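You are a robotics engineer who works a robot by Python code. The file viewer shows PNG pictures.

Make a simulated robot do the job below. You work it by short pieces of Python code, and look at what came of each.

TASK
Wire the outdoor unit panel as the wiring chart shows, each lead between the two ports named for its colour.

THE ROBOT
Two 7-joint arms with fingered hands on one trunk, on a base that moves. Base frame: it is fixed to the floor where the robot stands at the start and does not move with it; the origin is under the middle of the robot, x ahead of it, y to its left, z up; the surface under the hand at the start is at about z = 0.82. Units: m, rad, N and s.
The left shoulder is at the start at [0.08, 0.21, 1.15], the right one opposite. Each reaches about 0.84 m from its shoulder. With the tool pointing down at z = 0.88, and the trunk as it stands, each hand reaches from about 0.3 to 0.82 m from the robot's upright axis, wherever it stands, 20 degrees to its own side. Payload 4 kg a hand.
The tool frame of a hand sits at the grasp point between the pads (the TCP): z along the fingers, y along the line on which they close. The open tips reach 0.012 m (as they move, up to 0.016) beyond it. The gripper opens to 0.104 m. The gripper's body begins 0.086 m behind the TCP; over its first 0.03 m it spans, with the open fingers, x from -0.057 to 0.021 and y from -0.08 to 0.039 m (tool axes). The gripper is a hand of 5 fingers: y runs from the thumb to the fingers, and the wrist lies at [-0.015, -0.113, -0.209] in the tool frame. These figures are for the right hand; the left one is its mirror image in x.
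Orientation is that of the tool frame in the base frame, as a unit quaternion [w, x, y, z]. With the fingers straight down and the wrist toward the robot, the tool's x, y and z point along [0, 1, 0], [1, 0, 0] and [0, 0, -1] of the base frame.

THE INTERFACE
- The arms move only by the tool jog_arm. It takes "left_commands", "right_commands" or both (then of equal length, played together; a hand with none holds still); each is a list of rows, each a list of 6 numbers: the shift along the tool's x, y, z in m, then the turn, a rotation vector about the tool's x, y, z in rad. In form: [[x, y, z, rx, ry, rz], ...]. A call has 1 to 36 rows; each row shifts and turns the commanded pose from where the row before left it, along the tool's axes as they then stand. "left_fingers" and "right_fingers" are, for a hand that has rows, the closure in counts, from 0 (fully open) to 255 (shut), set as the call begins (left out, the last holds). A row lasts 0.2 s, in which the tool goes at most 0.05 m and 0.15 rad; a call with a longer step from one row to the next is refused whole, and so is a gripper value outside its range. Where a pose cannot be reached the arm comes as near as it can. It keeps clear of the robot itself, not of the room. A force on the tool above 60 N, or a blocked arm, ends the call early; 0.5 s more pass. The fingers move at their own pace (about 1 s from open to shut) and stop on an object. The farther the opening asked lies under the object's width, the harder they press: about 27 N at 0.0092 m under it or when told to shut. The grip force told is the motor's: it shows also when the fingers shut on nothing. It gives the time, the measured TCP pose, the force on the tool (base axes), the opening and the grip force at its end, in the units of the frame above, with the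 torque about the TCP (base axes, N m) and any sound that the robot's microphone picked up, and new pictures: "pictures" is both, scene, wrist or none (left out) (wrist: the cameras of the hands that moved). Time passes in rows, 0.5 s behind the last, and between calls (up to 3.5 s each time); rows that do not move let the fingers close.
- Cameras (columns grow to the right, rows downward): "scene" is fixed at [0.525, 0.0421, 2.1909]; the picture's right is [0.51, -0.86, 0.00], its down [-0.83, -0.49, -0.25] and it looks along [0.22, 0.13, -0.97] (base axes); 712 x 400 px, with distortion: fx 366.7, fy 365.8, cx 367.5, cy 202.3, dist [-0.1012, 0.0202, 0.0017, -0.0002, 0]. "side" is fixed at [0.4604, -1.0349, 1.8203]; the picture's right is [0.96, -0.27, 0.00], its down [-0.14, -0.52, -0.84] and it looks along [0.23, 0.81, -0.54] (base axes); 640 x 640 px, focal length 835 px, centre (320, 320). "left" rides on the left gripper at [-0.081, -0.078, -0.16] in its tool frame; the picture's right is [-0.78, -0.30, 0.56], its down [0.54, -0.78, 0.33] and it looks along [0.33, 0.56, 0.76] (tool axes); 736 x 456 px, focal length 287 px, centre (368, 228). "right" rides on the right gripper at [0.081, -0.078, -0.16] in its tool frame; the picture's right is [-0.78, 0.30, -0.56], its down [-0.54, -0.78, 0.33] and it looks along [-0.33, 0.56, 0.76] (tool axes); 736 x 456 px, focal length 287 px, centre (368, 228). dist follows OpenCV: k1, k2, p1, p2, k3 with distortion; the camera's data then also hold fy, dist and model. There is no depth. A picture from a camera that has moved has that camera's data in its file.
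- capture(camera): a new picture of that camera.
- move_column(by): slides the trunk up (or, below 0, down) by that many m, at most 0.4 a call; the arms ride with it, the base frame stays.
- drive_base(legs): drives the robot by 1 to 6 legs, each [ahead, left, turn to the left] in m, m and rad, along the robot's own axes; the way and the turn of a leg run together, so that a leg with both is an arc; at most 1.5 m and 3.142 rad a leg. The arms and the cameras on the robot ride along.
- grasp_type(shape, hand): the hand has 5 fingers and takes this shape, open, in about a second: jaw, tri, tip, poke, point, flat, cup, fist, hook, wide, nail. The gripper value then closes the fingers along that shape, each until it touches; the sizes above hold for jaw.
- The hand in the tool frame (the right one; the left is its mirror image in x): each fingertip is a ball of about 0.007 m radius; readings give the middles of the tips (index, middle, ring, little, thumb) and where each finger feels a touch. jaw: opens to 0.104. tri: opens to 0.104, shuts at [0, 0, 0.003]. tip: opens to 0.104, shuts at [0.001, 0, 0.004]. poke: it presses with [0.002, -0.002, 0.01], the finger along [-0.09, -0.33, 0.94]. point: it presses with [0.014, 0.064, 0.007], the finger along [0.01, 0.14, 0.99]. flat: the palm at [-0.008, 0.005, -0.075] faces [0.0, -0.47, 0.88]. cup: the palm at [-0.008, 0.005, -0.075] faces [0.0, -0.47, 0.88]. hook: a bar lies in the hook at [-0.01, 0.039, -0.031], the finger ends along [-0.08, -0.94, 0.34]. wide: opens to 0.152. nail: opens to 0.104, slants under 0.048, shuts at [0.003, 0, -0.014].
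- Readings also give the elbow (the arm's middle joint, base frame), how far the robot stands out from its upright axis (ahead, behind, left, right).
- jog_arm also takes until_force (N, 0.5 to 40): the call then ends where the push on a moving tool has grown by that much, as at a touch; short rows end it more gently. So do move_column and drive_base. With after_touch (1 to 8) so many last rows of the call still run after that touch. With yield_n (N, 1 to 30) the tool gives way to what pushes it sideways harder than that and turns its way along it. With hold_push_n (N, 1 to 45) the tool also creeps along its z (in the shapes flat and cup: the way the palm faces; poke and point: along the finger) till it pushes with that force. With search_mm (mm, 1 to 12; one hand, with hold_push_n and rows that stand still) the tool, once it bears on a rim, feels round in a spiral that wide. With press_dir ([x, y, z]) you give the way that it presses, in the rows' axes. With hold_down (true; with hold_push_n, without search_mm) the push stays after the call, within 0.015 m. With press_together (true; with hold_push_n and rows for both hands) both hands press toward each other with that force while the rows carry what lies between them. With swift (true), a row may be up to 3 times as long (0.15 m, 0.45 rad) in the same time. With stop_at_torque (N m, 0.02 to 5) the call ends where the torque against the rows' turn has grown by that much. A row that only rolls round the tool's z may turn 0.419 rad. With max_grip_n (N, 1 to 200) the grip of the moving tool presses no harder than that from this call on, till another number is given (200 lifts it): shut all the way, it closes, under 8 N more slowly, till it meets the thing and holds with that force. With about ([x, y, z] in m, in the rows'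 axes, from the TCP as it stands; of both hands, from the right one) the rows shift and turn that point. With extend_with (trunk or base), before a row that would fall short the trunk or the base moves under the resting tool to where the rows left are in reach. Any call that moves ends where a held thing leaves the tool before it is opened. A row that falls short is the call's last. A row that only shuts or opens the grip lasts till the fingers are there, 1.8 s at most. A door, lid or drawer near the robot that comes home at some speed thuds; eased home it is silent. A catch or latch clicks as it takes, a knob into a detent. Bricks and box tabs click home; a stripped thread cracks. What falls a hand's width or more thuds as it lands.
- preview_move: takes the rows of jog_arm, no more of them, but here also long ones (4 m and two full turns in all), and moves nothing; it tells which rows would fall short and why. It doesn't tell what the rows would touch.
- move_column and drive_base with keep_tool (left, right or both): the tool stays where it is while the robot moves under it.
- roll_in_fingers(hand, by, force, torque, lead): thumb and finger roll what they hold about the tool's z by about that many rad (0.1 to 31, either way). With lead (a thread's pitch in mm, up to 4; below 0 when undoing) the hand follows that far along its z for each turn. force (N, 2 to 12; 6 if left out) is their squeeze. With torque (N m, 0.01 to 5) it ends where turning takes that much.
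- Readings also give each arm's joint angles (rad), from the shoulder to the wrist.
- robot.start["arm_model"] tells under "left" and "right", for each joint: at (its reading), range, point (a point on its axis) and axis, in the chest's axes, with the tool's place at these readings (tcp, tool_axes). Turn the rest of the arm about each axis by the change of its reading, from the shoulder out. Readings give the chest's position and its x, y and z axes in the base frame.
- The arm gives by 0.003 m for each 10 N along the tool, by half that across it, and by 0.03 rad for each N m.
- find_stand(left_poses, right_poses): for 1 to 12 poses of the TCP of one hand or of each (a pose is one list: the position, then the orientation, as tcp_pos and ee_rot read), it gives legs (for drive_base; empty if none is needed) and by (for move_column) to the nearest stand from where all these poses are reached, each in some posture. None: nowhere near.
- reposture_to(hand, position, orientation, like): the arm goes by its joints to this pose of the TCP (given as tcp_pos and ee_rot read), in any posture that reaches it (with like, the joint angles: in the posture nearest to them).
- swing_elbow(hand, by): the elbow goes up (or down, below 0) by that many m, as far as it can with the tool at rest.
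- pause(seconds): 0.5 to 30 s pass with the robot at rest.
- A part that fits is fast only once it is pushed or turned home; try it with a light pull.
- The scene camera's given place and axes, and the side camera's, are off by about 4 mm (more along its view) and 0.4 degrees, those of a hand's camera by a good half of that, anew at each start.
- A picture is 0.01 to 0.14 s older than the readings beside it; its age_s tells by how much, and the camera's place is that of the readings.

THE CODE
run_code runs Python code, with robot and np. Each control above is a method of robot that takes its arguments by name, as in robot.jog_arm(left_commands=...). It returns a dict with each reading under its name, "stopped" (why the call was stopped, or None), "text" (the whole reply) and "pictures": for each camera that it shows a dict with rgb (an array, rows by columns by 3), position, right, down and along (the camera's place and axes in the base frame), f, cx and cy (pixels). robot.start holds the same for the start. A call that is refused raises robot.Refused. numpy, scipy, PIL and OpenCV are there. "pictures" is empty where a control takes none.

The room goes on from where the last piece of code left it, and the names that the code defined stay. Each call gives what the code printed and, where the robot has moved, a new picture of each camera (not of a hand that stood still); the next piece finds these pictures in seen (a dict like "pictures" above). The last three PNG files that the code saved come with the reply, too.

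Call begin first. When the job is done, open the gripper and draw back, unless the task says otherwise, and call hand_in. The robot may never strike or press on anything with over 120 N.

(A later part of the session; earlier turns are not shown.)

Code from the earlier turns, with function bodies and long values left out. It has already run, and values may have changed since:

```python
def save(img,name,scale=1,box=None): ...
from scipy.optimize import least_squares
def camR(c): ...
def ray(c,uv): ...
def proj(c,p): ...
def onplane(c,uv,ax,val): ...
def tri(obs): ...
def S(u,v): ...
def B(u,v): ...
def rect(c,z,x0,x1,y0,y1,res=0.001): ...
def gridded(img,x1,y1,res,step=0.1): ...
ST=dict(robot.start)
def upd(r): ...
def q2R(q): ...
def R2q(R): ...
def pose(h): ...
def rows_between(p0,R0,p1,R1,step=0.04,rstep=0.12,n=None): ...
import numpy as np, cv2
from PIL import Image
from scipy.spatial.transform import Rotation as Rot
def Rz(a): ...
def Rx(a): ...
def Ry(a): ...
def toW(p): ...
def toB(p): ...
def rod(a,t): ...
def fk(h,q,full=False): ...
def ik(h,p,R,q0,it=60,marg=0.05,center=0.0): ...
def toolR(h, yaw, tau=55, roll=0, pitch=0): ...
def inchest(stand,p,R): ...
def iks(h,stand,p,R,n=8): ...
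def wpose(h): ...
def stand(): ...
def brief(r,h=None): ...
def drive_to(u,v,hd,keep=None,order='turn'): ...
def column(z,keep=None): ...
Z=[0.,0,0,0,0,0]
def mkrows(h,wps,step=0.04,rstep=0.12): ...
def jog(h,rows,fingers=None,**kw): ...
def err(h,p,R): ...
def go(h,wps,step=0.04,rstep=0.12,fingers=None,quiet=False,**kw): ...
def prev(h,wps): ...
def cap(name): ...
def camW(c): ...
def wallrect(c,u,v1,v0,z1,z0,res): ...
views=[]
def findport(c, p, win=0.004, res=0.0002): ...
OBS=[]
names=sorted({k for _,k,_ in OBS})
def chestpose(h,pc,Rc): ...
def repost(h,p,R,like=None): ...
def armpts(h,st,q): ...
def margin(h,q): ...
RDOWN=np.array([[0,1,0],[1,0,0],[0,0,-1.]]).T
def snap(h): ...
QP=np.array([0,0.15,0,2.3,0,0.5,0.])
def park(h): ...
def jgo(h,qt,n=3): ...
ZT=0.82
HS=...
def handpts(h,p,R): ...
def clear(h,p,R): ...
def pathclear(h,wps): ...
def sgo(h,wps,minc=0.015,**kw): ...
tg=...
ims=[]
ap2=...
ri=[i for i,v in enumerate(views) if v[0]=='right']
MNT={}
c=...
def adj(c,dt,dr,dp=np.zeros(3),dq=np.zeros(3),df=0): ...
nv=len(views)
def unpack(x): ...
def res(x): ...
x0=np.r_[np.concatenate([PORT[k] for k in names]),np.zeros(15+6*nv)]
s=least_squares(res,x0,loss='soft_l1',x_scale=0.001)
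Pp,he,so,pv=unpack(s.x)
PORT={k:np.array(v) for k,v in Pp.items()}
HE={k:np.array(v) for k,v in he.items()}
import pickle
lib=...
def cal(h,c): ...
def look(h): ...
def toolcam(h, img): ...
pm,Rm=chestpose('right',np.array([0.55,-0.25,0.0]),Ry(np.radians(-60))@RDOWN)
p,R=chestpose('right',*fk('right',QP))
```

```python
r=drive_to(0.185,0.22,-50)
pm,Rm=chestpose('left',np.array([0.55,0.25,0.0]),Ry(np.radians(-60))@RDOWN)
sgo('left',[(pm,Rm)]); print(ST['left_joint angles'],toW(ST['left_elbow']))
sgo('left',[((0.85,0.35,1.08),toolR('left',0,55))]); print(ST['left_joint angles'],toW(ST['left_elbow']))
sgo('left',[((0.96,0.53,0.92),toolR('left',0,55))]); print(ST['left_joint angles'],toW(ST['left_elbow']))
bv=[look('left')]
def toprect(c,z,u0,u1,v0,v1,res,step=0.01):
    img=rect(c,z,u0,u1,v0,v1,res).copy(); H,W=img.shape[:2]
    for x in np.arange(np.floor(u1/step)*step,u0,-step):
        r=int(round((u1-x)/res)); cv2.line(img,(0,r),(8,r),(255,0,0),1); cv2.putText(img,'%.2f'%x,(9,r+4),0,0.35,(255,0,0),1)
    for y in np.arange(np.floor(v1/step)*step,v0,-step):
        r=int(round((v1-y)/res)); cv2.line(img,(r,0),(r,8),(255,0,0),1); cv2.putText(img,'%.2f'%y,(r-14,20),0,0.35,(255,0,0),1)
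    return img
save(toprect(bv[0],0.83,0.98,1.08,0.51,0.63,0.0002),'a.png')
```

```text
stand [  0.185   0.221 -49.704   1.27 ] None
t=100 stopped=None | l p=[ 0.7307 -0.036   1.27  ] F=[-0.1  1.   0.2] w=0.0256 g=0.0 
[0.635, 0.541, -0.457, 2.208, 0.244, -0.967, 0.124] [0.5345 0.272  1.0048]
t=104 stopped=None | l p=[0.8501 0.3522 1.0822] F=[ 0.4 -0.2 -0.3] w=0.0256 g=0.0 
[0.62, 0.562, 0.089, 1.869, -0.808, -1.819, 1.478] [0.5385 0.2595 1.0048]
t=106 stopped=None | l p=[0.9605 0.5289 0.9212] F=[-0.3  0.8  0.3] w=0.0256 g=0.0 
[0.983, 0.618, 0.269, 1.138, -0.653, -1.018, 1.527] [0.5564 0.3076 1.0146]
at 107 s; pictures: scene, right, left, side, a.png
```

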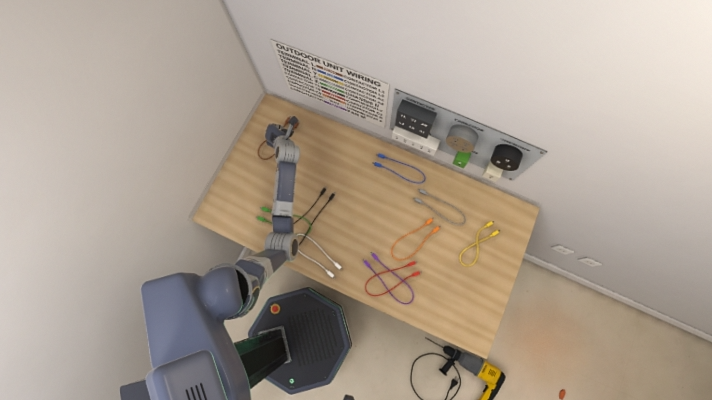

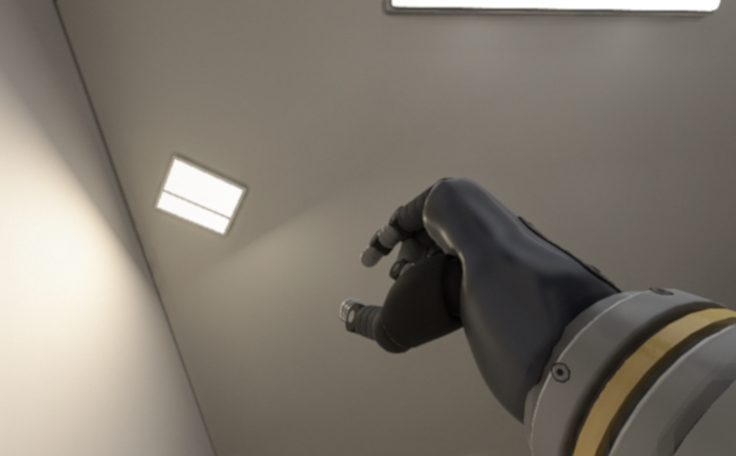

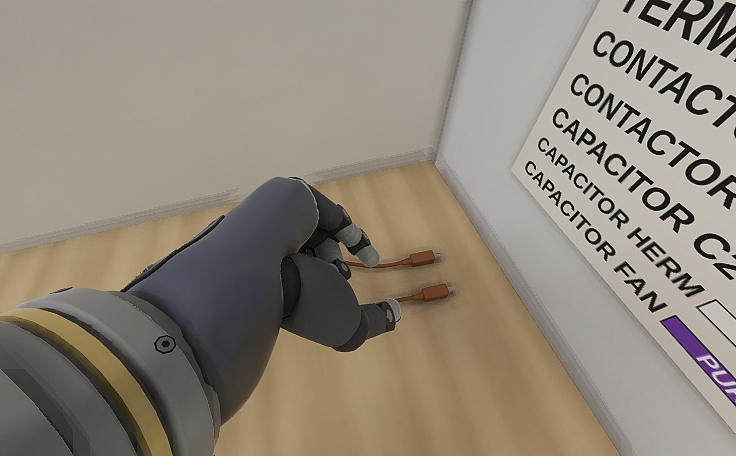

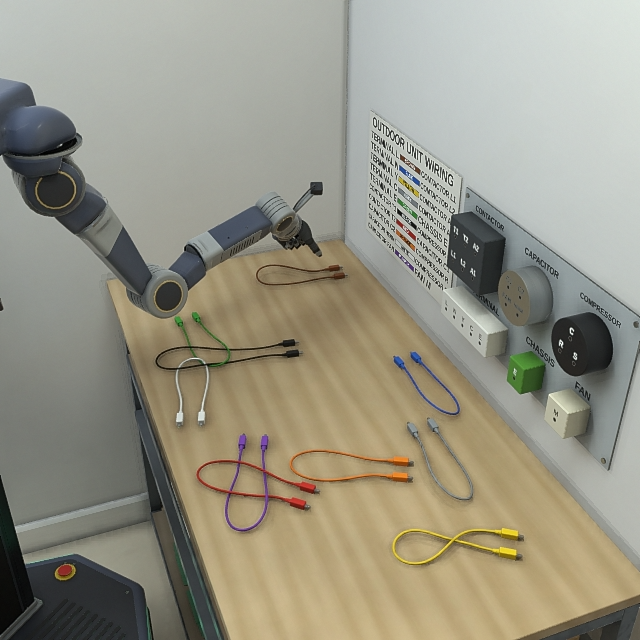

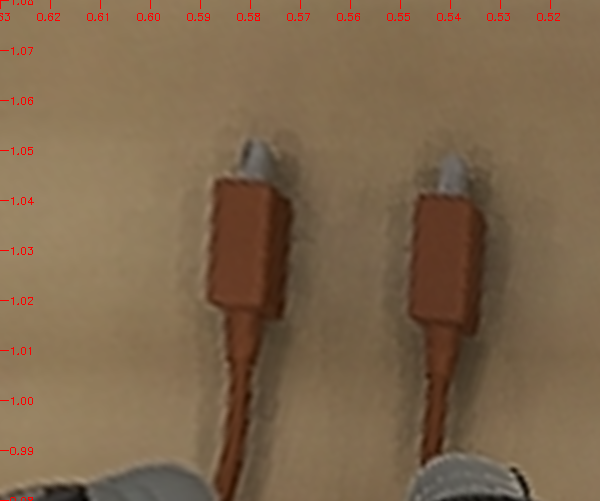

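```python
for p,R in [((0.98,0.615,0.87),toolR('left',0,55)),((0.99,0.52,0.87),toolR('left',0,55,15)),((0.97,0.56,0.87),toolR('left',0,35,-10))]:
    sgo('left',[(p,R)]); bv.append(look('left'))
def crop(c,p,half=40,s=6):
    uv=proj(c,p); x0,y0=int(round(uv[0]))-half,int(round(uv[1]))-half
    im=Image.fromarray(c['rgb']).crop((x0,y0,x0+2*half,y0+2*half)).resize((2*half*s,2*half*s),Image.BICUBIC)
    return np.array(im),(x0,y0,s)
cr=[crop(c,(1.03,0.54,0.83),35,8) for c in bv]
save(np.vstack([np.hstack([cr[0][0],cr[1][0]]),np.hstack([cr[2][0],cr[3][0]])]),'a.png'); print([x[1] for x in cr])
```

```text
t=108 stopped=None | l p=[0.9805 0.6158 0.8709] F=[ 0.6 -0.2 -0.2] w=0.0256 g=0.0 
t=110 stopped=None | l p=[0.9893 0.5183 0.8703] F=[ 0.2 -0.4  0.4] w=0.0256 g=0.0 
t=112 stopped=None | l p=[0.9701 0.562  0.8694] F=[ 0.3 -0.2  0.3] w=0.0256 g=0.0 
[(402, 257, 8), (443, 350, 8), (383, 244, 8), (392, 278, 8)]
at 112 s; pictures: scene, left, side, a.png
```

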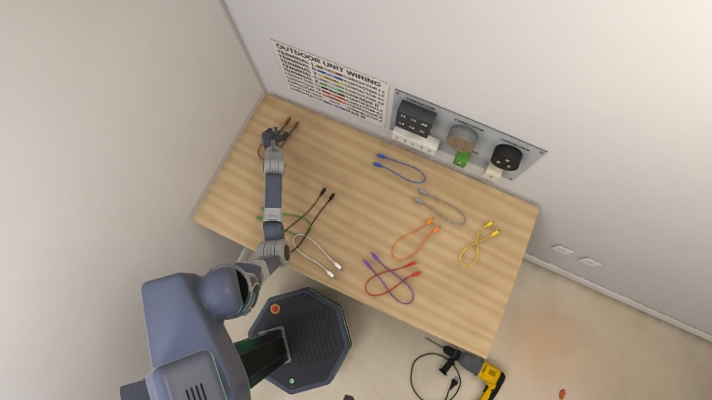

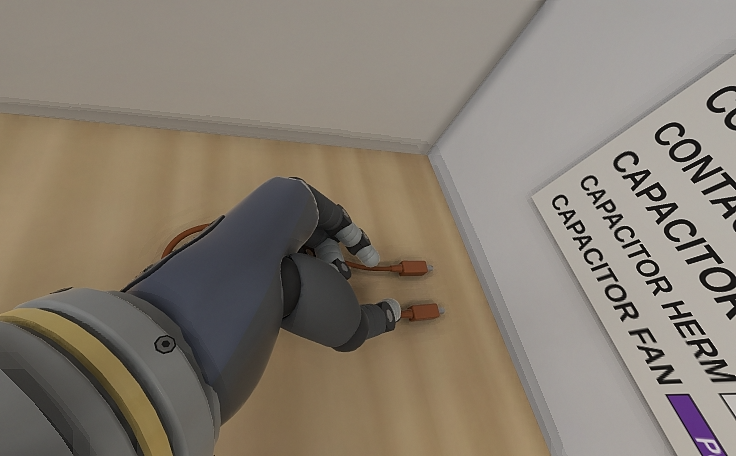

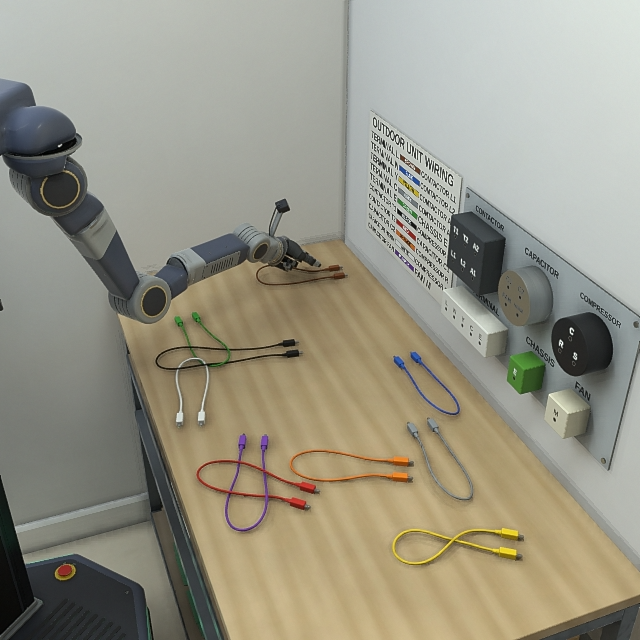

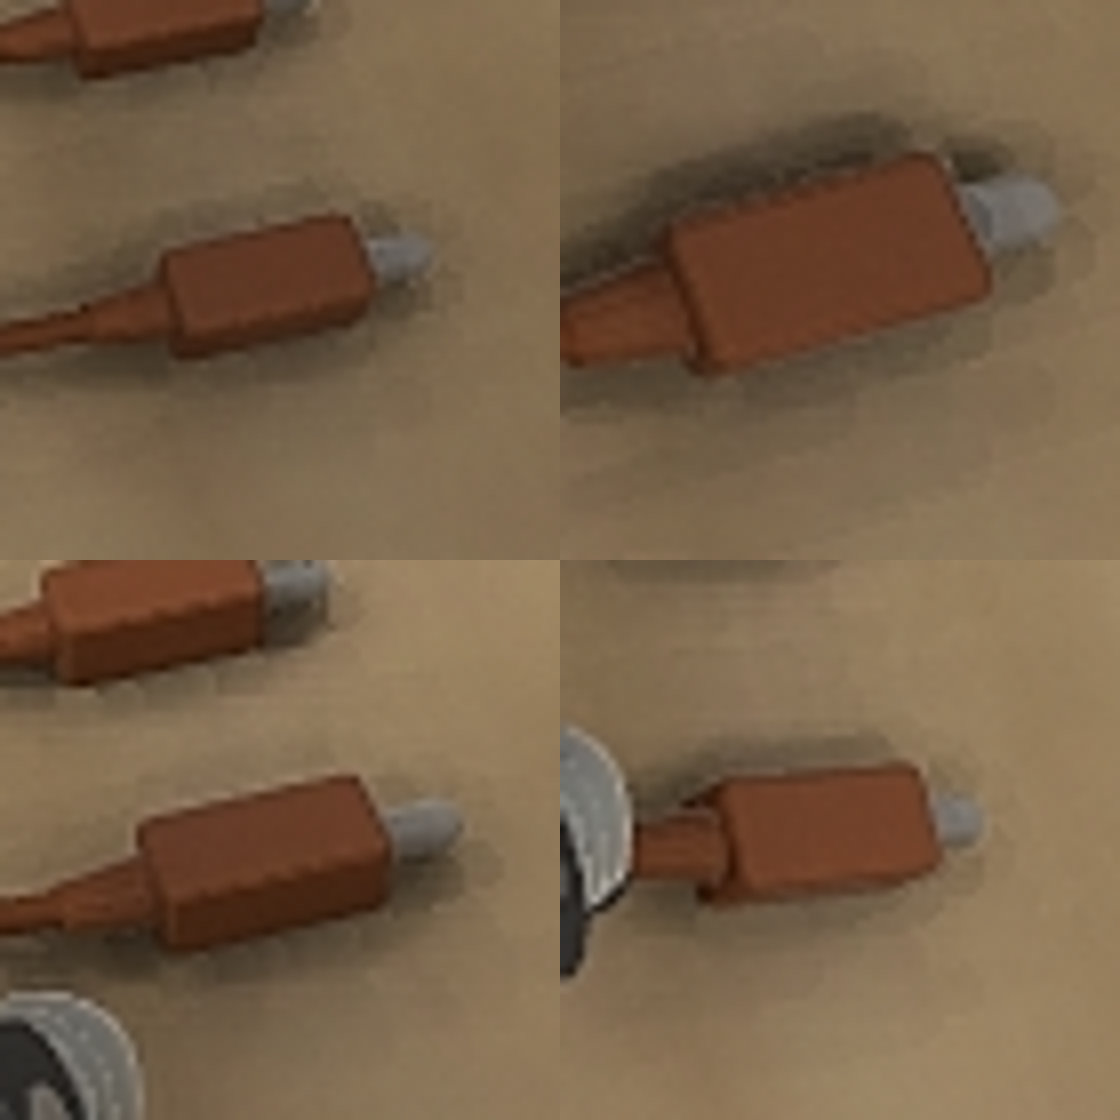

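```python
def cp(i,x,y):
    x0,y0,s=cr[i][1]; x-=560*(i%2); y-=560*(i//2); return np.array([x0+(x+0.5)/s-0.5,y0+(y+0.5)/s-0.5])
# corner: (axial sign, lateral sign(+left), vertical sign)
ob=[(0,(-1,1,1),(156,255)),(0,(1,1,1),(347,210)),(0,(1,-1,1),(376,287)),(0,(-1,-1,-1),(176,361)),(0,'tip',(430,250)),
(1,(-1,1,1),(668,228)),(1,(1,1,1),(935,147)),(1,(1,-1,1),(997,290)),(1,(-1,-1,1),(718,376)),(1,'tip',(1057,200)),
(2,(-1,1,1),(136,826)),(2,(1,1,1),(358,771)),(2,(1,-1,1),(391,850)),(2,(-1,-1,1),(165,905)),(2,(-1,-1,-1),(168,956)),(2,(1,-1,-1),(388,902)),(2,'tip',(462,822)),
(3,(-1,1,1),(718,782)),(3,(1,1,1),(919,762)),(3,(1,-1,1),(945,865)),(3,(-1,-1,1),(738,892)),(3,(-1,-1,-1),(705,908)),(3,'tip',(983,815))]
def res(x):
    c0=x[:3];R=Rz(x[3]);hs=x[4:7];tp=x[7]; off=x[8:].reshape(4,2); r=[]
    for i,k,uv in ob:
        l=np.array([tp,0,0]) if k=='tip' else hs*np.array(k)
        r.append(proj(bv[i],c0+R@l)+off[i]-cp(i,*uv))
    return np.r_[np.concatenate(r)/0.4,off.ravel()/1.0]
s=least_squares(res,np.r_[1.03,0.54,0.826,0,0.0125,0.0055,0.0055,0.021,np.zeros(8)],x_scale=0.01); print(s.x[:8].round(5),s.x[8:],np.std(s.fun))
```

```text
[ 1.0287  0.5418  0.8263 -0.0605  0.0125  0.0055  0.0043  0.0226] [-0.622  -0.0339  1.1306 -0.2153 -0.1193  0.4355 -0.1615 -0.2811] 0.6738254483138173
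at 112 s; pictures: none, as the robot has not moved
```

```python
lib='''
from scipy.optimize import minimize
ZT=0.8208; ZP=0.8263; HL,HW,TIP=0.0125,0.0055,0.0220
def _ring(x,r,n=10): a=np.arange(n)*2*np.pi/n; return np.stack([np.full(n,x),r*np.cos(a),r*np.sin(a)],1)
_b=0.0008
_sq=np.array([[sy*a,sz*b] for sy in(-1,1) for sz in(-1,1) for a,b in((HW,HW-_b),(HW-_b,HW))])
PARTS=[np.array([[x,y,z] for x in(-HL,HL) for y,z in _sq]),np.vstack([_ring(HL,0.00275),_ring(TIP-0.0015,0.00275),_ring(TIP,0.0015)]),np.vstack([_ring(-HL,0.0036),_ring(-HL-0.011,0.0022)])]
def hulls(c,p,R): return [cv2.convexHull(proj(c,P@R.T+p).astype(np.float32))[:,0] for P in PARTS]
def overlay(c,poses,half=32,s=8,center=None,marks=()):
    im,(x0,y0,s)=crop(c,poses[0][0] if center is None else center,half,s); im=im.copy()
    for (p,R),col in zip(poses,[(0,255,255),(255,0,255),(255,255,0)]):
        for hl in hulls(c,p,R): cv2.polylines(im,[np.round(((hl-[x0,y0]+0.5)*s-0.5)*16).astype(np.int32)],True,col,1,cv2.LINE_AA,4)
    for m in marks:
        q=(proj(c,m)-[x0,y0]+0.5)*s-0.5; cv2.drawMarker(im,(int(round(q[0])),int(round(q[1]))),(255,0,0),cv2.MARKER_CROSS,12,1)
    return im
def chroma(a):
    a=a.astype(np.float32)+6; return a/a.sum(-1,keepdims=True)
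def fitplug(c,u,v,yaw,rad=0.006,dyaw=15,z=None,thr=0.035):
    z=ZP if z is None else z
    p0=np.array([u,v,z]); half=int(0.04*c['f']/np.dot(p0-c['position'],c['along']))+6; S=4
    im,(x0,y0,_)=crop(c,p0,half,S); ch=chroma(im)
    ok=(ch[...,0]>0.36)&(ch[...,0]<0.47)&(ch[...,2]>0.18)&(ch[...,2]<0.3)&(ch[...,1]>0.31)&(ch[...,1]<0.37)
    w=np.median(ch[ok],0); d=np.linalg.norm(ch-w,axis=2)
    cc=(proj(c,p0)-[x0,y0]+0.5)*S; k=5*S; loc=d[int(cc[1])-k:int(cc[1])+k,int(cc[0])-k:int(cc[0])+k]
    t=max(thr,0.45*np.percentile(loc,80))
    m=np.clip((d-t)/(0.6*t),-1,1)
    def cost(x):
        M=np.zeros(m.shape,np.uint8)
        for hl in hulls(c,np.array([u+x[0]/1000,v+x[1]/1000,z]),Rz(np.radians(yaw+x[2]*3))):
            cv2.fillConvexPoly(M,np.round(((hl-[x0,y0]+0.5)*S-0.5)*16).astype(np.int32),255,cv2.LINE_AA,4)
        return -float((M*m).sum())/255
    g=np.linspace(-rad,rad,5)*1000
    best=min(((cost((a,b,y)),(a,b,y)) for a in g for b in g for y in np.linspace(-dyaw,dyaw,5)/3))[1]
    x=np.array(best)
    for sz in (1.5,0.5):
        s=minimize(cost,x,method='Nelder-Mead',options=dict(initial_simplex=np.vstack([x,x+sz*np.eye(3)]),xatol=0.02,fatol=0.1)); x=s.x
    return u+x[0]/1000,v+x[1]/1000,yaw+x[2]*3
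def plugpose(f): return np.array([f[0],f[1],ZP]),Rz(np.radians(f[2]))
PINCH=np.array([0,0,0.0033])
def graspTCP(h,f,tau=55,back=0.002,dz=0.0):
    R=toolR(h,f[2],tau); g=np.array([f[0],f[1],ZT+0.0075+dz])-Rz(np.radians(f[2]))@[back,0,0]; return g-R@PINCH,R
'''
open('lib6.py','w').write(lib); exec(lib)
fs=[fitplug(c,1.03,0.54,0) for c in bv]; print(np.array(fs))
save(np.hstack([overlay(c,[plugpose(f)],25,6) for c,f in zip(bv,fs)]),'a.png')
f=np.mean(fs[:3],0); p,R=graspTCP('left',f)
sgo('left',[(p+[0,0,0.03],R)],minc=0.01)
sgo('left',[(p+[0,0,0.008],R)],minc=0.0); print(err('left',p,R))
c=look('left'); save(overlay(c,[plugpose(f)],50,6),'b.png')
```

```text
[[ 1.0275  0.5419 -3.6962]
 [ 1.0288  0.5418 -3.657 ]
 [ 1.0277  0.5414 -3.574 ]
 [ 1.0277  0.5421 -3.7087]]
t=113 stopped=None | l p=[1.0258 0.5412 0.8613] F=[0.  0.  0.1] w=0.0256 g=0.0 
t=115 stopped=None | l p=[1.0233 0.5407 0.8388] F=[-0.1  0.7  0. ] w=0.0256 g=0.1 
(array([ 0.0008,  0.0012, -0.0078]), array([ 0.3588, -0.1165,  0.132 ]))
at 115 s; pictures: scene, left, side, a.png, b.png
```

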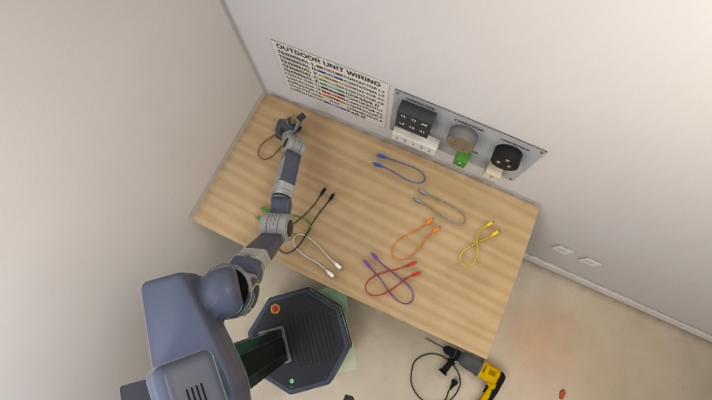

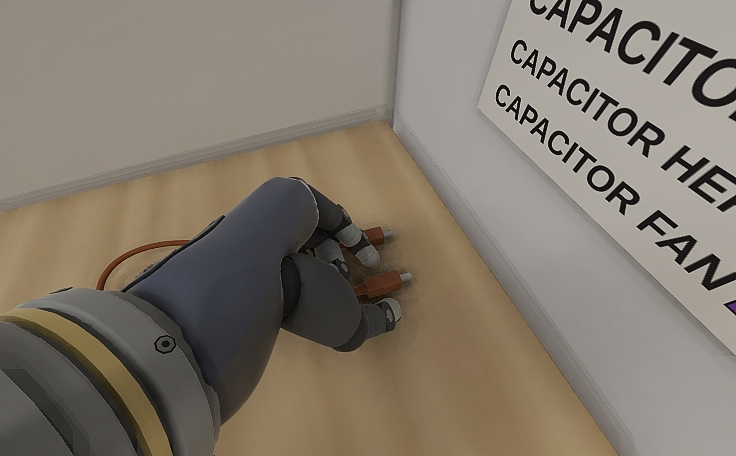

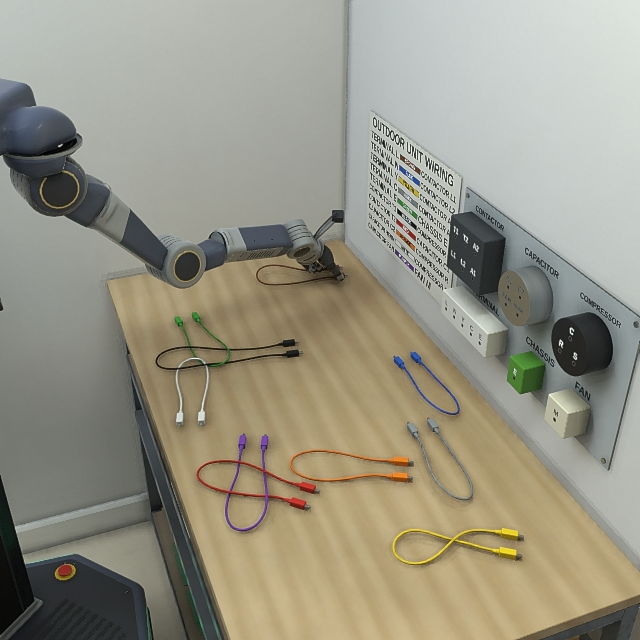

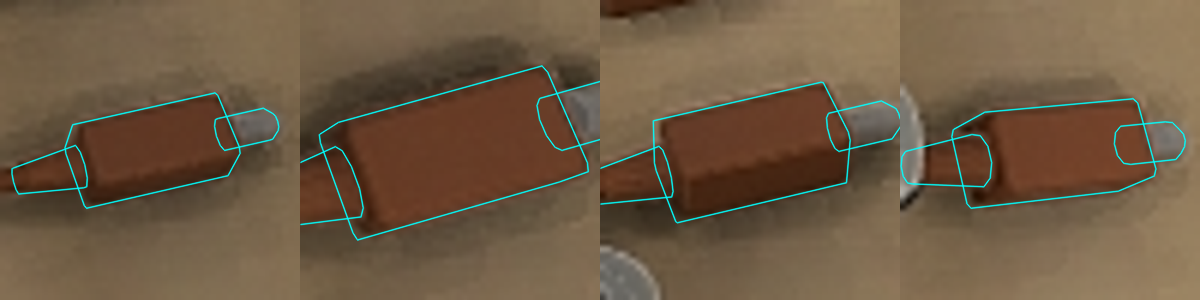

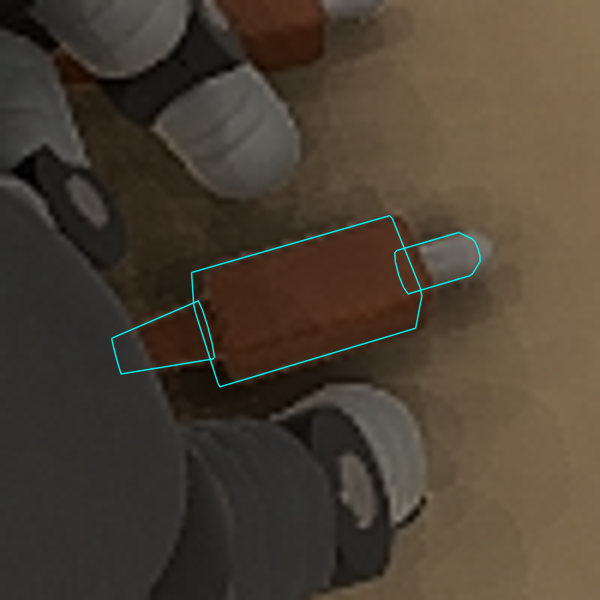

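```python
p0,R0_=wpose('left')
r=go('left',[(p+[0,0,0.003],R)],step=0.003)
r=go('left',[(p+[0,0,-0.004],R)],step=0.001,until_force=2.0); print(r['text'])
```

```text
t=116 stopped=None | l p=[1.0235 0.541  0.8349] F=[ 0.1 -0.3 -0.6] w=0.0256 g=0.1 
t=118 stopped=stopped in row 6 (left hand): the force on the tool changed by as much as was asked; the commanded pose now lies on the row's line, as far along as the tool got | l p=[1.0242 0.541  0.8322] F=[-0.7  0.8 -0.3] w=0.0300 g=0.0 left_touch: [-, -, -, -, [0.0045, -0.0229, 0.0113]] ; stopped in row 6 (left hand): the force on the tool changed by as much as was asked; the commanded pose now lies on the row's line, as far along as the tool got
clock: 117.7
left_tcp_pos: [0.9654, 0.6401, 0.8322]
left_ee_rot: [0.301, -0.016, 0.954, 0.008]
left_wrist_force: [-0.8, 0.7, -0.3]
left_torque: [-0.01, -0.01, -0.02]
left_gripper_width: 0.03
left_gripper_force: 0.0
left_shape: tip
left_fingertips: [[-0.0001, 0.0195, 0.0049], [0.0088, -0.0045, -0.0475], [0.025, -0.0078, -0.0551], [0.0355, -0.0089, -0.0618], [0.0004, -0.0219, 0.0019]]
left_touch: [-, -, -, -, [0.0045, -0.0229, 0.0113]]
left_joint angles: [1.11, 0.846, 0.155, 0.461, -0.831, -0.642, 1.836]
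left_elbow: [0.5657, 0.4024, 1.057]
right_tcp_pos: [0.284, -0.1505, 1.4378]
right_ee_rot: [0.841, 0.372, 0.157, 0.361]
right_wrist_force: [-0.8, -0.6, -0.6]
right_torque: [-0.02, 0.01, -0.02]
right_gripper_width: 0.0261
right_gripper_force: 0.0
right_shape: tip
right_fingertips: [[0.0007, 0.0208, 0.004], [-0.0092, -0.0038, -0.0476], [-0.0255, -0.0078, -0.0567], [-0.0374, -0.0077, -0.062], [0.0001, -0.0208, 0.0027]]
right_joint angles: [1.018, 0.264, -1.1, 2.316, 0.478, 0.565, -0.431]
right_elbow: [0.043, -0.0342, 0.9797]
left joints allow a turn about the tool's z of: [1.571, -0.349]
trunk travel left (down, up): [-0.645, 0.195]
robot x, y, heading: [0.1623, 0.2388, -0.768]
stands out: [0.384, 0.27, 0.876, 0.333]
chest position: [0.1655, 0.2376, 1.2698]
chest axes: [[0.7196, -0.6944, -0.0016], [0.6944, 0.7196, -0.0012], [0.002, -0.0002, 1.0]]
stopped in row 6 (left hand): the force on the tool changed by as much as was asked; the commanded pose now lies on the row's line, as far along as the tool got
at 118 s; pictures: scene, left, side
```

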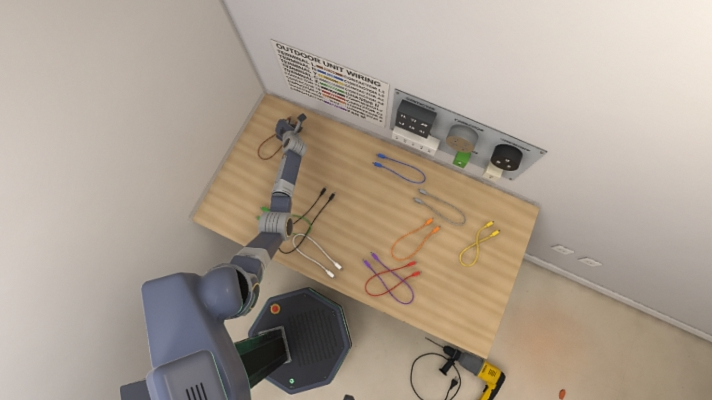

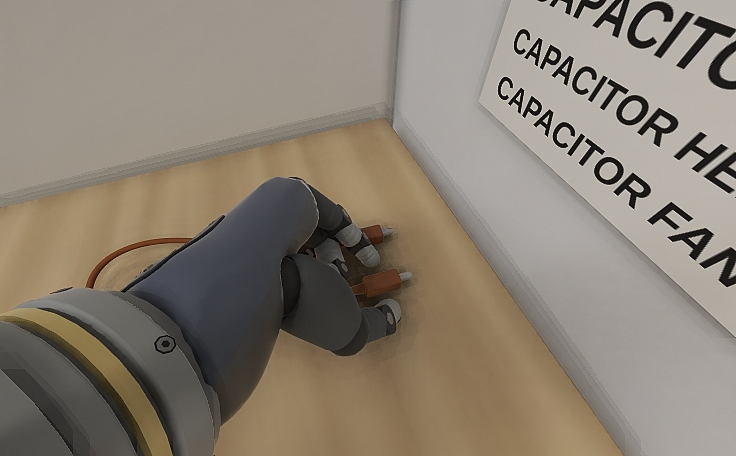

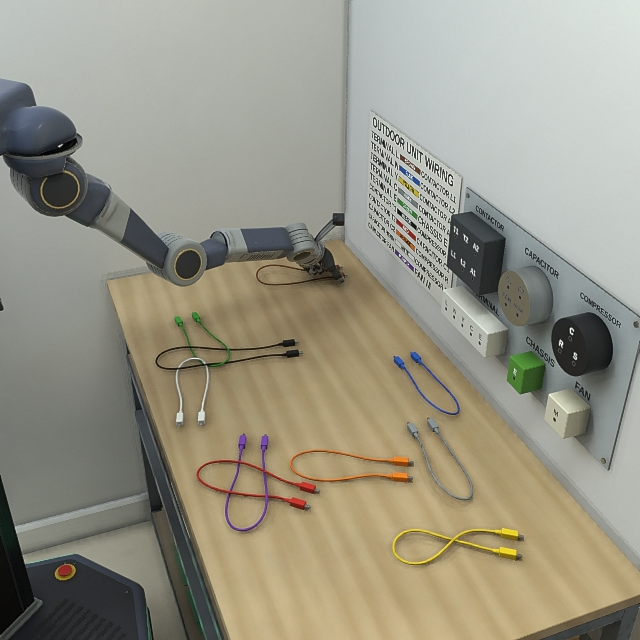

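```python
r=jog('left',[Z]*4,fingers=255,max_grip_n=10); brief(r,'left'); print(r['left_fingertips'])
c1=look('left')
r=jog('left',[Z]*4,fingers=255,max_grip_n=200); brief(r,'left'); print(r['left_fingertips'])
c2=look('left'); pg,Rg=wpose('left')
save(np.hstack([overlay(c,[plugpose(f)],45,6) for c in (c1,c2)]),'a.png')
```

```text
t=120 stopped=None | l p=[1.0238 0.543  0.8328] F=[-0.  -0.2  0.5] w=0.0083 g=4.3 left_touch: [[-0.001, 0.0039, 0.0036], -, -, -, [0.0, -0.0092, 0.0043]]
[[-0.0009, 0.0096, 0.0039], [0.0089, -0.0026, -0.0557], [0.0257, -0.0059, -0.0629], [0.0362, -0.0072, -0.069], [-0.0002, -0.0139, 0.0026]]
t=122 stopped=None | l p=[1.0239 0.5429 0.8325] F=[-0.3  0.3 -0.1] w=0.0085 g=12.1 left_touch: [[-0.0012, 0.0044, 0.0046], -, -, -, [-0.0009, -0.0076, 0.0035]]
[[-0.0024, 0.0078, 0.0043], [0.0086, -0.0013, -0.0574], [0.0246, -0.0046, -0.0644], [0.0371, -0.0052, -0.0694], [-0.0003, -0.0127, 0.0009]]
at 122 s; pictures: scene, left, side, a.png
```

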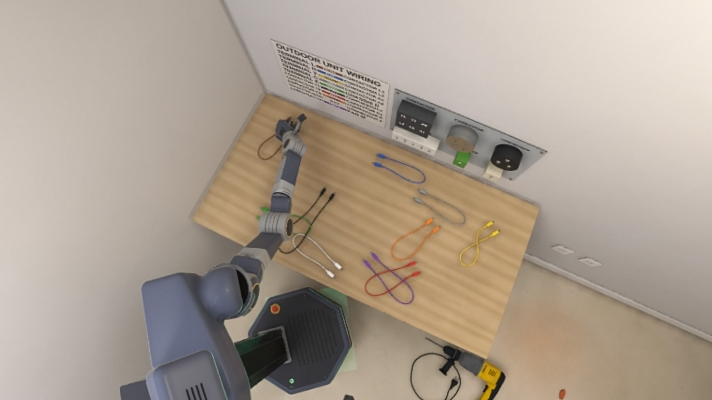

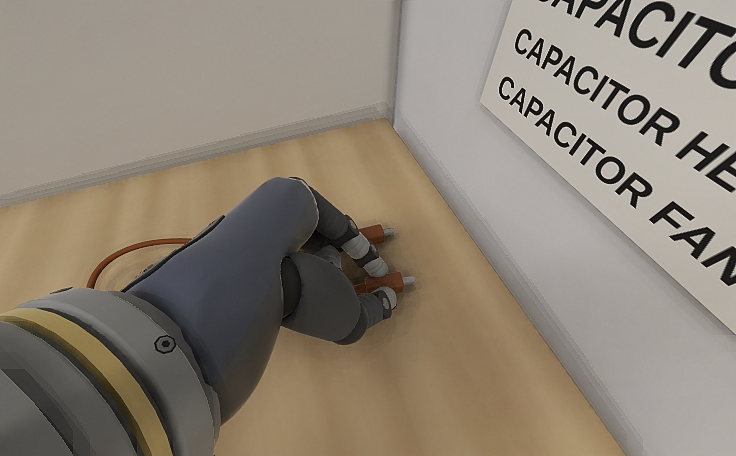

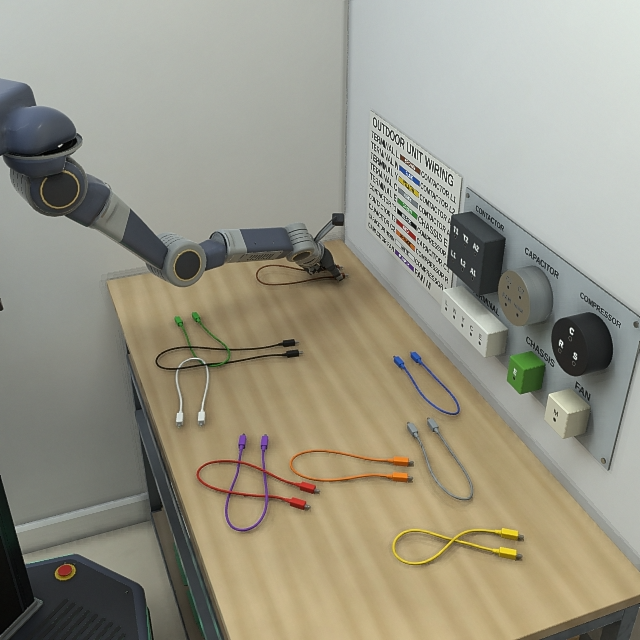

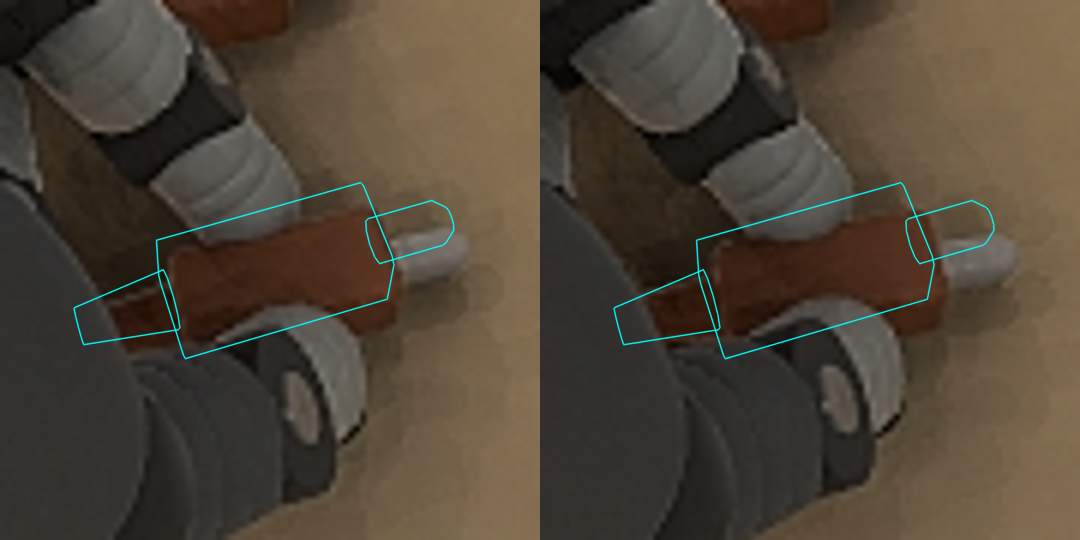

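```python
lib='''
def axis_tool(h,tau=55):
    return toolR(h,0,tau).T   # plug frame in tool frame (columns: axis, left, up)
def handmask(h,tc,shape,x0,y0,S,tips):
    M=np.zeros(shape,np.uint8); sx=1 if h=='right' else -1
    ch=[(np.array(tips[4]),0.0115),(np.array(tips[4])+[0,-0.014,-0.02],0.013),(np.array([0,-0.035,-0.05]),0.024),(np.array([0,-0.04,-0.09]),0.03)]
    ci=[(np.array(tips[0]),0.009),(np.array(tips[0])+[0,0.016,-0.02],0.010),(np.array([0.004*sx,0.035,-0.05]),0.014)]
    cm=[(np.array(tips[1]),0.011),(np.array([-0.01*sx,0.02,-0.04]),0.014)]
    for chain in (ch,ci,cm):
        for (a,ra),(b,rb) in zip(chain[:-1],chain[1:]):
            for t in np.linspace(0,1,8):
                p=a+(b-a)*t; r=ra+(rb-ra)*t; q=(proj(tc,p)-[x0,y0]+0.5)*S
                cv2.circle(M,(int(q[0]),int(q[1])),int(r*tc['f']/np.dot(p-tc['position'],tc['along'])*S),1,-1)
    return M>0
def fit_inhand(h,img,pp,free=('x','y','yaw'),tips=None,thr=0.035,dbg=None):
    tc=toolcam(h,img); tips=tips or ST[h+'_fingertips']; p0,R0=pp; S=4
    im,(x0,y0,_)=crop(tc,p0,55,S); ch=chroma(im)
    hm=handmask(h,tc,ch.shape[:2],x0,y0,S,tips)
    ok=(ch[...,0]>0.36)&(ch[...,0]<0.47)&(ch[...,2]>0.18)&(ch[...,2]<0.3)&(ch[...,1]>0.31)&(ch[...,1]<0.37)&~hm
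    w=np.median(ch[ok],0); d=np.linalg.norm(ch-w,axis=2)
    M0=np.zeros(d.shape,np.uint8); cv2.fillConvexPoly(M0,((hulls(tc,p0,R0)[0]-[x0,y0]+0.5)*S).astype(np.int32),1)
    t=max(thr,0.45*np.percentile(d[(M0>0)&~hm],75)); t=min(t,0.06)
    m=np.clip((d-t)/(0.6*t),-1,1); neutral=np.linalg.norm(ch-1/3,axis=2)<0.07
    m[hm&(neutral|(m<0))]=0
    def P(x):
        v=dict(zip(free,x)); g=lambda k:v.get(k,0.)
        piv=np.array([0,0,0.003]); Rp=Rot.from_rotvec(R0[:,1]*np.radians(3*g('pitch'))).as_matrix()
        p=p0+R0@np.array([g('x'),g('y'),g('z')])/1000; R=R0@Rz(np.radians(3*g('yaw')))@Rx(np.radians(5*g('roll')))
        return piv+Rp@(p-piv),Rp@R
    def cost(x):
        M=np.zeros(m.shape,np.uint8)
        for hl in hulls(tc,*P(x)): cv2.fillConvexPoly(M,np.round(((hl-[x0,y0]+0.5)*S-0.5)*16).astype(np.int32),255,cv2.LINE_AA,4)
        return -float((M*m).sum())/255+3*np.sum(np.square(x))
    n=len(free); x=np.zeros(n)
    for sz in (2,1,0.4):
        s=minimize(cost,x,method='Nelder-Mead',options=dict(initial_simplex=np.vstack([x,x+sz*np.eye(n)]),xatol=0.02,fatol=0.1)); x=s.x
    if dbg: save(((m+1)*127).astype(np.uint8),dbg)
    print('inhand fit',{k:round(float(v*(3 if k in('yaw','pitch') else 5 if k=='roll' else 1)),1) for k,v in zip(free,x)})
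    return P(x)
def intool(h,p,R):
    pt,Rt=wpose(h); return Rt.T@(p-pt),Rt.T@R
def showhand(h,img,pps,half=45,s=6): return overlay(toolcam(h,img),pps,half,s,center=np.array([0,0,0.005]))
'''
open('lib7.py','w').write(lib); exec(lib)
pp0=intool('left',*plugpose(f)); print(pp0)
pp=fit_inhand('left',c2['rgb'],pp0,dbg='b.png'); print(pp)
r=go('left',[(pg+[0,0,0.04],None)],step=0.008); print(r['left_fingertips'])
c3=look('left')
pp2=fit_inhand('left',c3['rgb'],pp,free=('x','y','yaw'))
save(np.hstack([showhand('left',c2['rgb'],[pp]),showhand('left',c3['rgb'],[pp,pp2])]),'a.png')
```

```text
(array([ 0.0001, -0.001 ,  0.0075]), array([[-0.8189,  0.0037, -0.574 ],
       [ 0.0006,  1.    ,  0.0056],
       [ 0.574 ,  0.0043, -0.8189]]))
inhand fit {'x': 1.5, 'y': -2.4, 'yaw': -5.9}
(array([-0.0011, -0.0034,  0.0083]), array([[-0.8149, -0.0807, -0.574 ],
       [-0.1024,  0.9947,  0.0056],
       [ 0.5705,  0.0634, -0.8189]]))
t=124 stopped=None | l p=[1.0248 0.5401 0.8714] F=[-0.2  0.4 -0.1] w=0.0085 g=12.6 left_touch: [[-0.0028, 0.0039, 0.0043], -, -, -, [-0.0036, -0.0083, 0.0023]]
[[-0.0024, 0.0078, 0.0043], [0.0093, -0.0017, -0.0587], [0.0255, -0.004, -0.065], [0.0367, -0.0063, -0.0711], [-0.0032, -0.0127, 0.0031]]
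inhand fit {'x': 1.1, 'y': 0.4, 'yaw': 4.6}
at 124 s; pictures: scene, left, side, b.png, a.png
```

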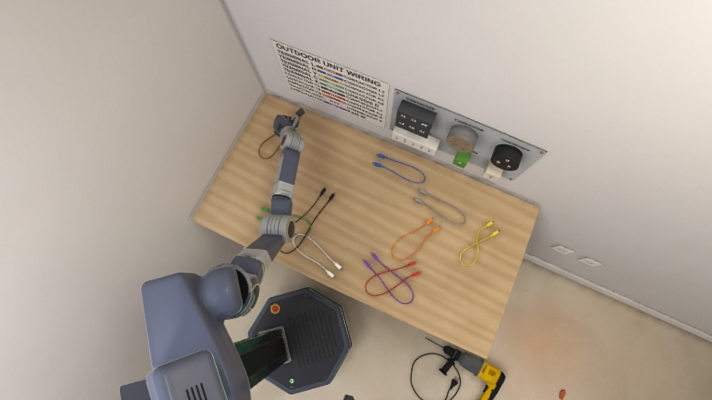

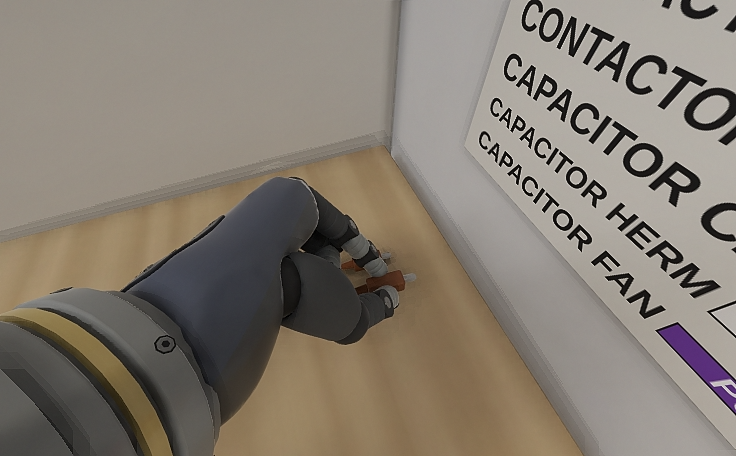

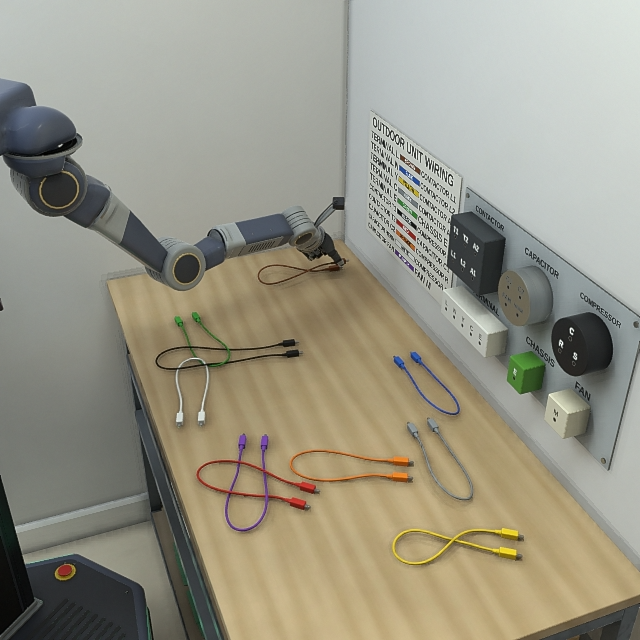

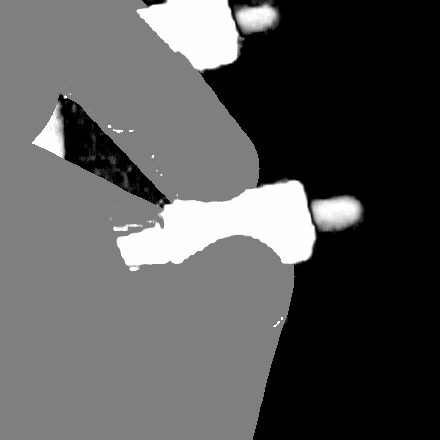

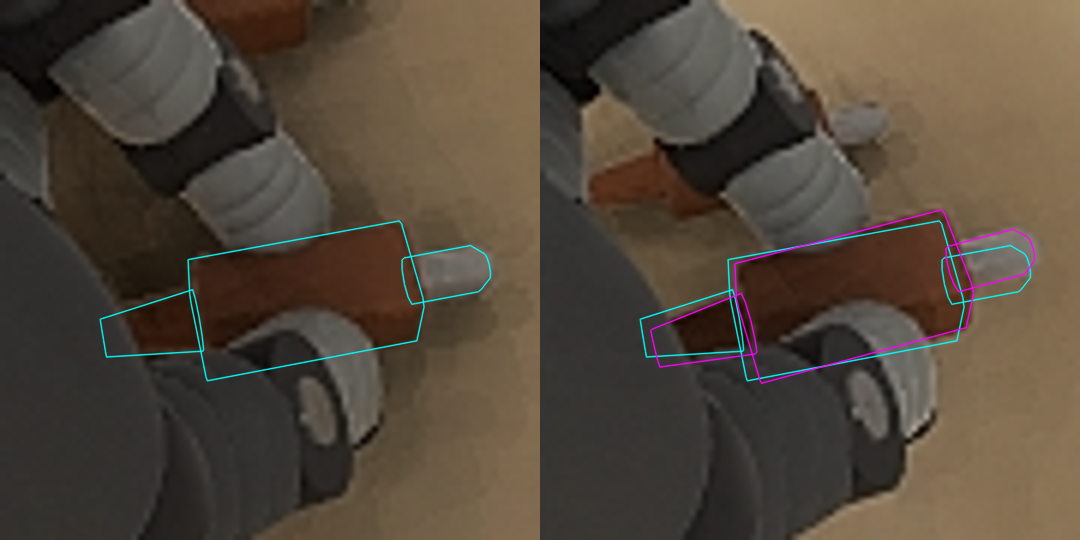

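```python
lib='''
OPEN=190
HELD={}
def place(h,u,v,yaw,tau=55,up=0.04,opn=OPEN):
    p,R=graspTCP(h,(u,v,yaw),tau,dz=0.003)
    sgo(h,[(p+[0,0,0.02],R)],minc=0.0,step=0.02,rstep=0.08,quiet=True)
    go(h,[(p,R)],step=0.005,quiet=True,until_force=4)
    r=jog(h,[Z]*3,fingers=opn); HELD.pop(h,None)
    go(h,[(p+[0,0,up],R)],step=0.01)
def viewplug(h,f,flip=False,tau=55,**kw):
    # look at a plug from 4 cm behind and above the grasp pose, and fit it
    g=(f[0],f[1],f[2]+(180 if flip else 0)); p,R=graspTCP(h,g,tau)
    sgo(h,[(p+[0,0,0.05]-Rz(np.radians(g[2]))@[0.035,0,0],R)],quiet=True,fingers=OPEN)
    c=look(h); return fitplug(c,*f,**kw),c
def grasp(h,f,flip=False,tau=55,back=0.002,lift=0.04,opn=OPEN):
    g=(f[0],f[1],f[2]+(180 if flip else 0)); p,R=graspTCP(h,g,tau,back)
    sgo(h,[(p+[0,0,0.03],R)],minc=0.005,quiet=True,fingers=opn)
    go(h,[(p+[0,0,0.008],R)],step=0.008,quiet=True)
    r=go(h,[(p+[0,0,-0.003],R)],step=0.001,until_force=2.0,quiet=True) if False else jog(h,mkrows(h,[(p+[0,0,-0.003],R)],0.001),until_force=2.0)
    print('touch dz %.4f'%(wpose(h)[0][2]-p[2]),err(h,p,R)[0],r.get(h+'_touch'))
    jog(h,[Z]*4,fingers=255,max_grip_n=10)
    r=jog(h,[Z]*4,fingers=255,max_grip_n=200); brief(r,h)
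    c2=look(h); pg,Rg=wpose(h)
    pp=fit_inhand(h,c2['rgb'],intool(h,*plugpose(f)))
    r=go(h,[(pg+[0,0,lift],None)],step=0.008)
    c3=look(h); pp2=fit_inhand(h,c3['rgb'],pp); HELD[h]=pp2
    return np.hstack([showhand(h,c2['rgb'],[pp],40,5),showhand(h,c3['rgb'],[pp,pp2],40,5)])
def topview(cams=('scene',),u0=0.5,u1=1.15,v0=-0.48,v1=0.75,res=0.00125):
    return np.vstack([toprect(FIX(k),ZP,u0,u1,v0,v1,res,0.1) for k in cams])
FIXC={}
def FIX(k):
    c=camW(cap(k))
    return adj(c,FIXC[k][:3],FIXC[k][3:]) if k in FIXC else c
'''
open('lib8.py','w').write(lib); exec(lib)
place('left',1.01,0.37,0)
sgo('left',[((0.97,0.36,0.93),None)],quiet=True)
sgo('left',[((0.98,0.27,0.92),toolR('left',-87))],quiet=True)
c=look('left'); print(ST['left_joint angles'])
fb=[fitplug(c,1.048,0.17,92),fitplug(c,1.009,0.168,92)]; print(fb)
save(overlay(c,[plugpose(x) for x in fb],60,5),'a.png')
```

```text
t=131 stopped=None | l p=[1.0055 0.3728 0.8722] F=[ 0.5 -1.   0.1] w=0.0265 g=0.1 
[1.058, 0.686, 0.051, 1.018, 0.635, -1.129, -0.082]
[(np.float64(1.0465212888115885), np.float64(0.16871552001435502), np.float64(93.3676666323766)), (np.float64(1.0071953817182295), np.float64(0.16632912416216503), np.float64(92.6858407446312))]
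at 135 s; pictures: scene, left, side, a.png
```

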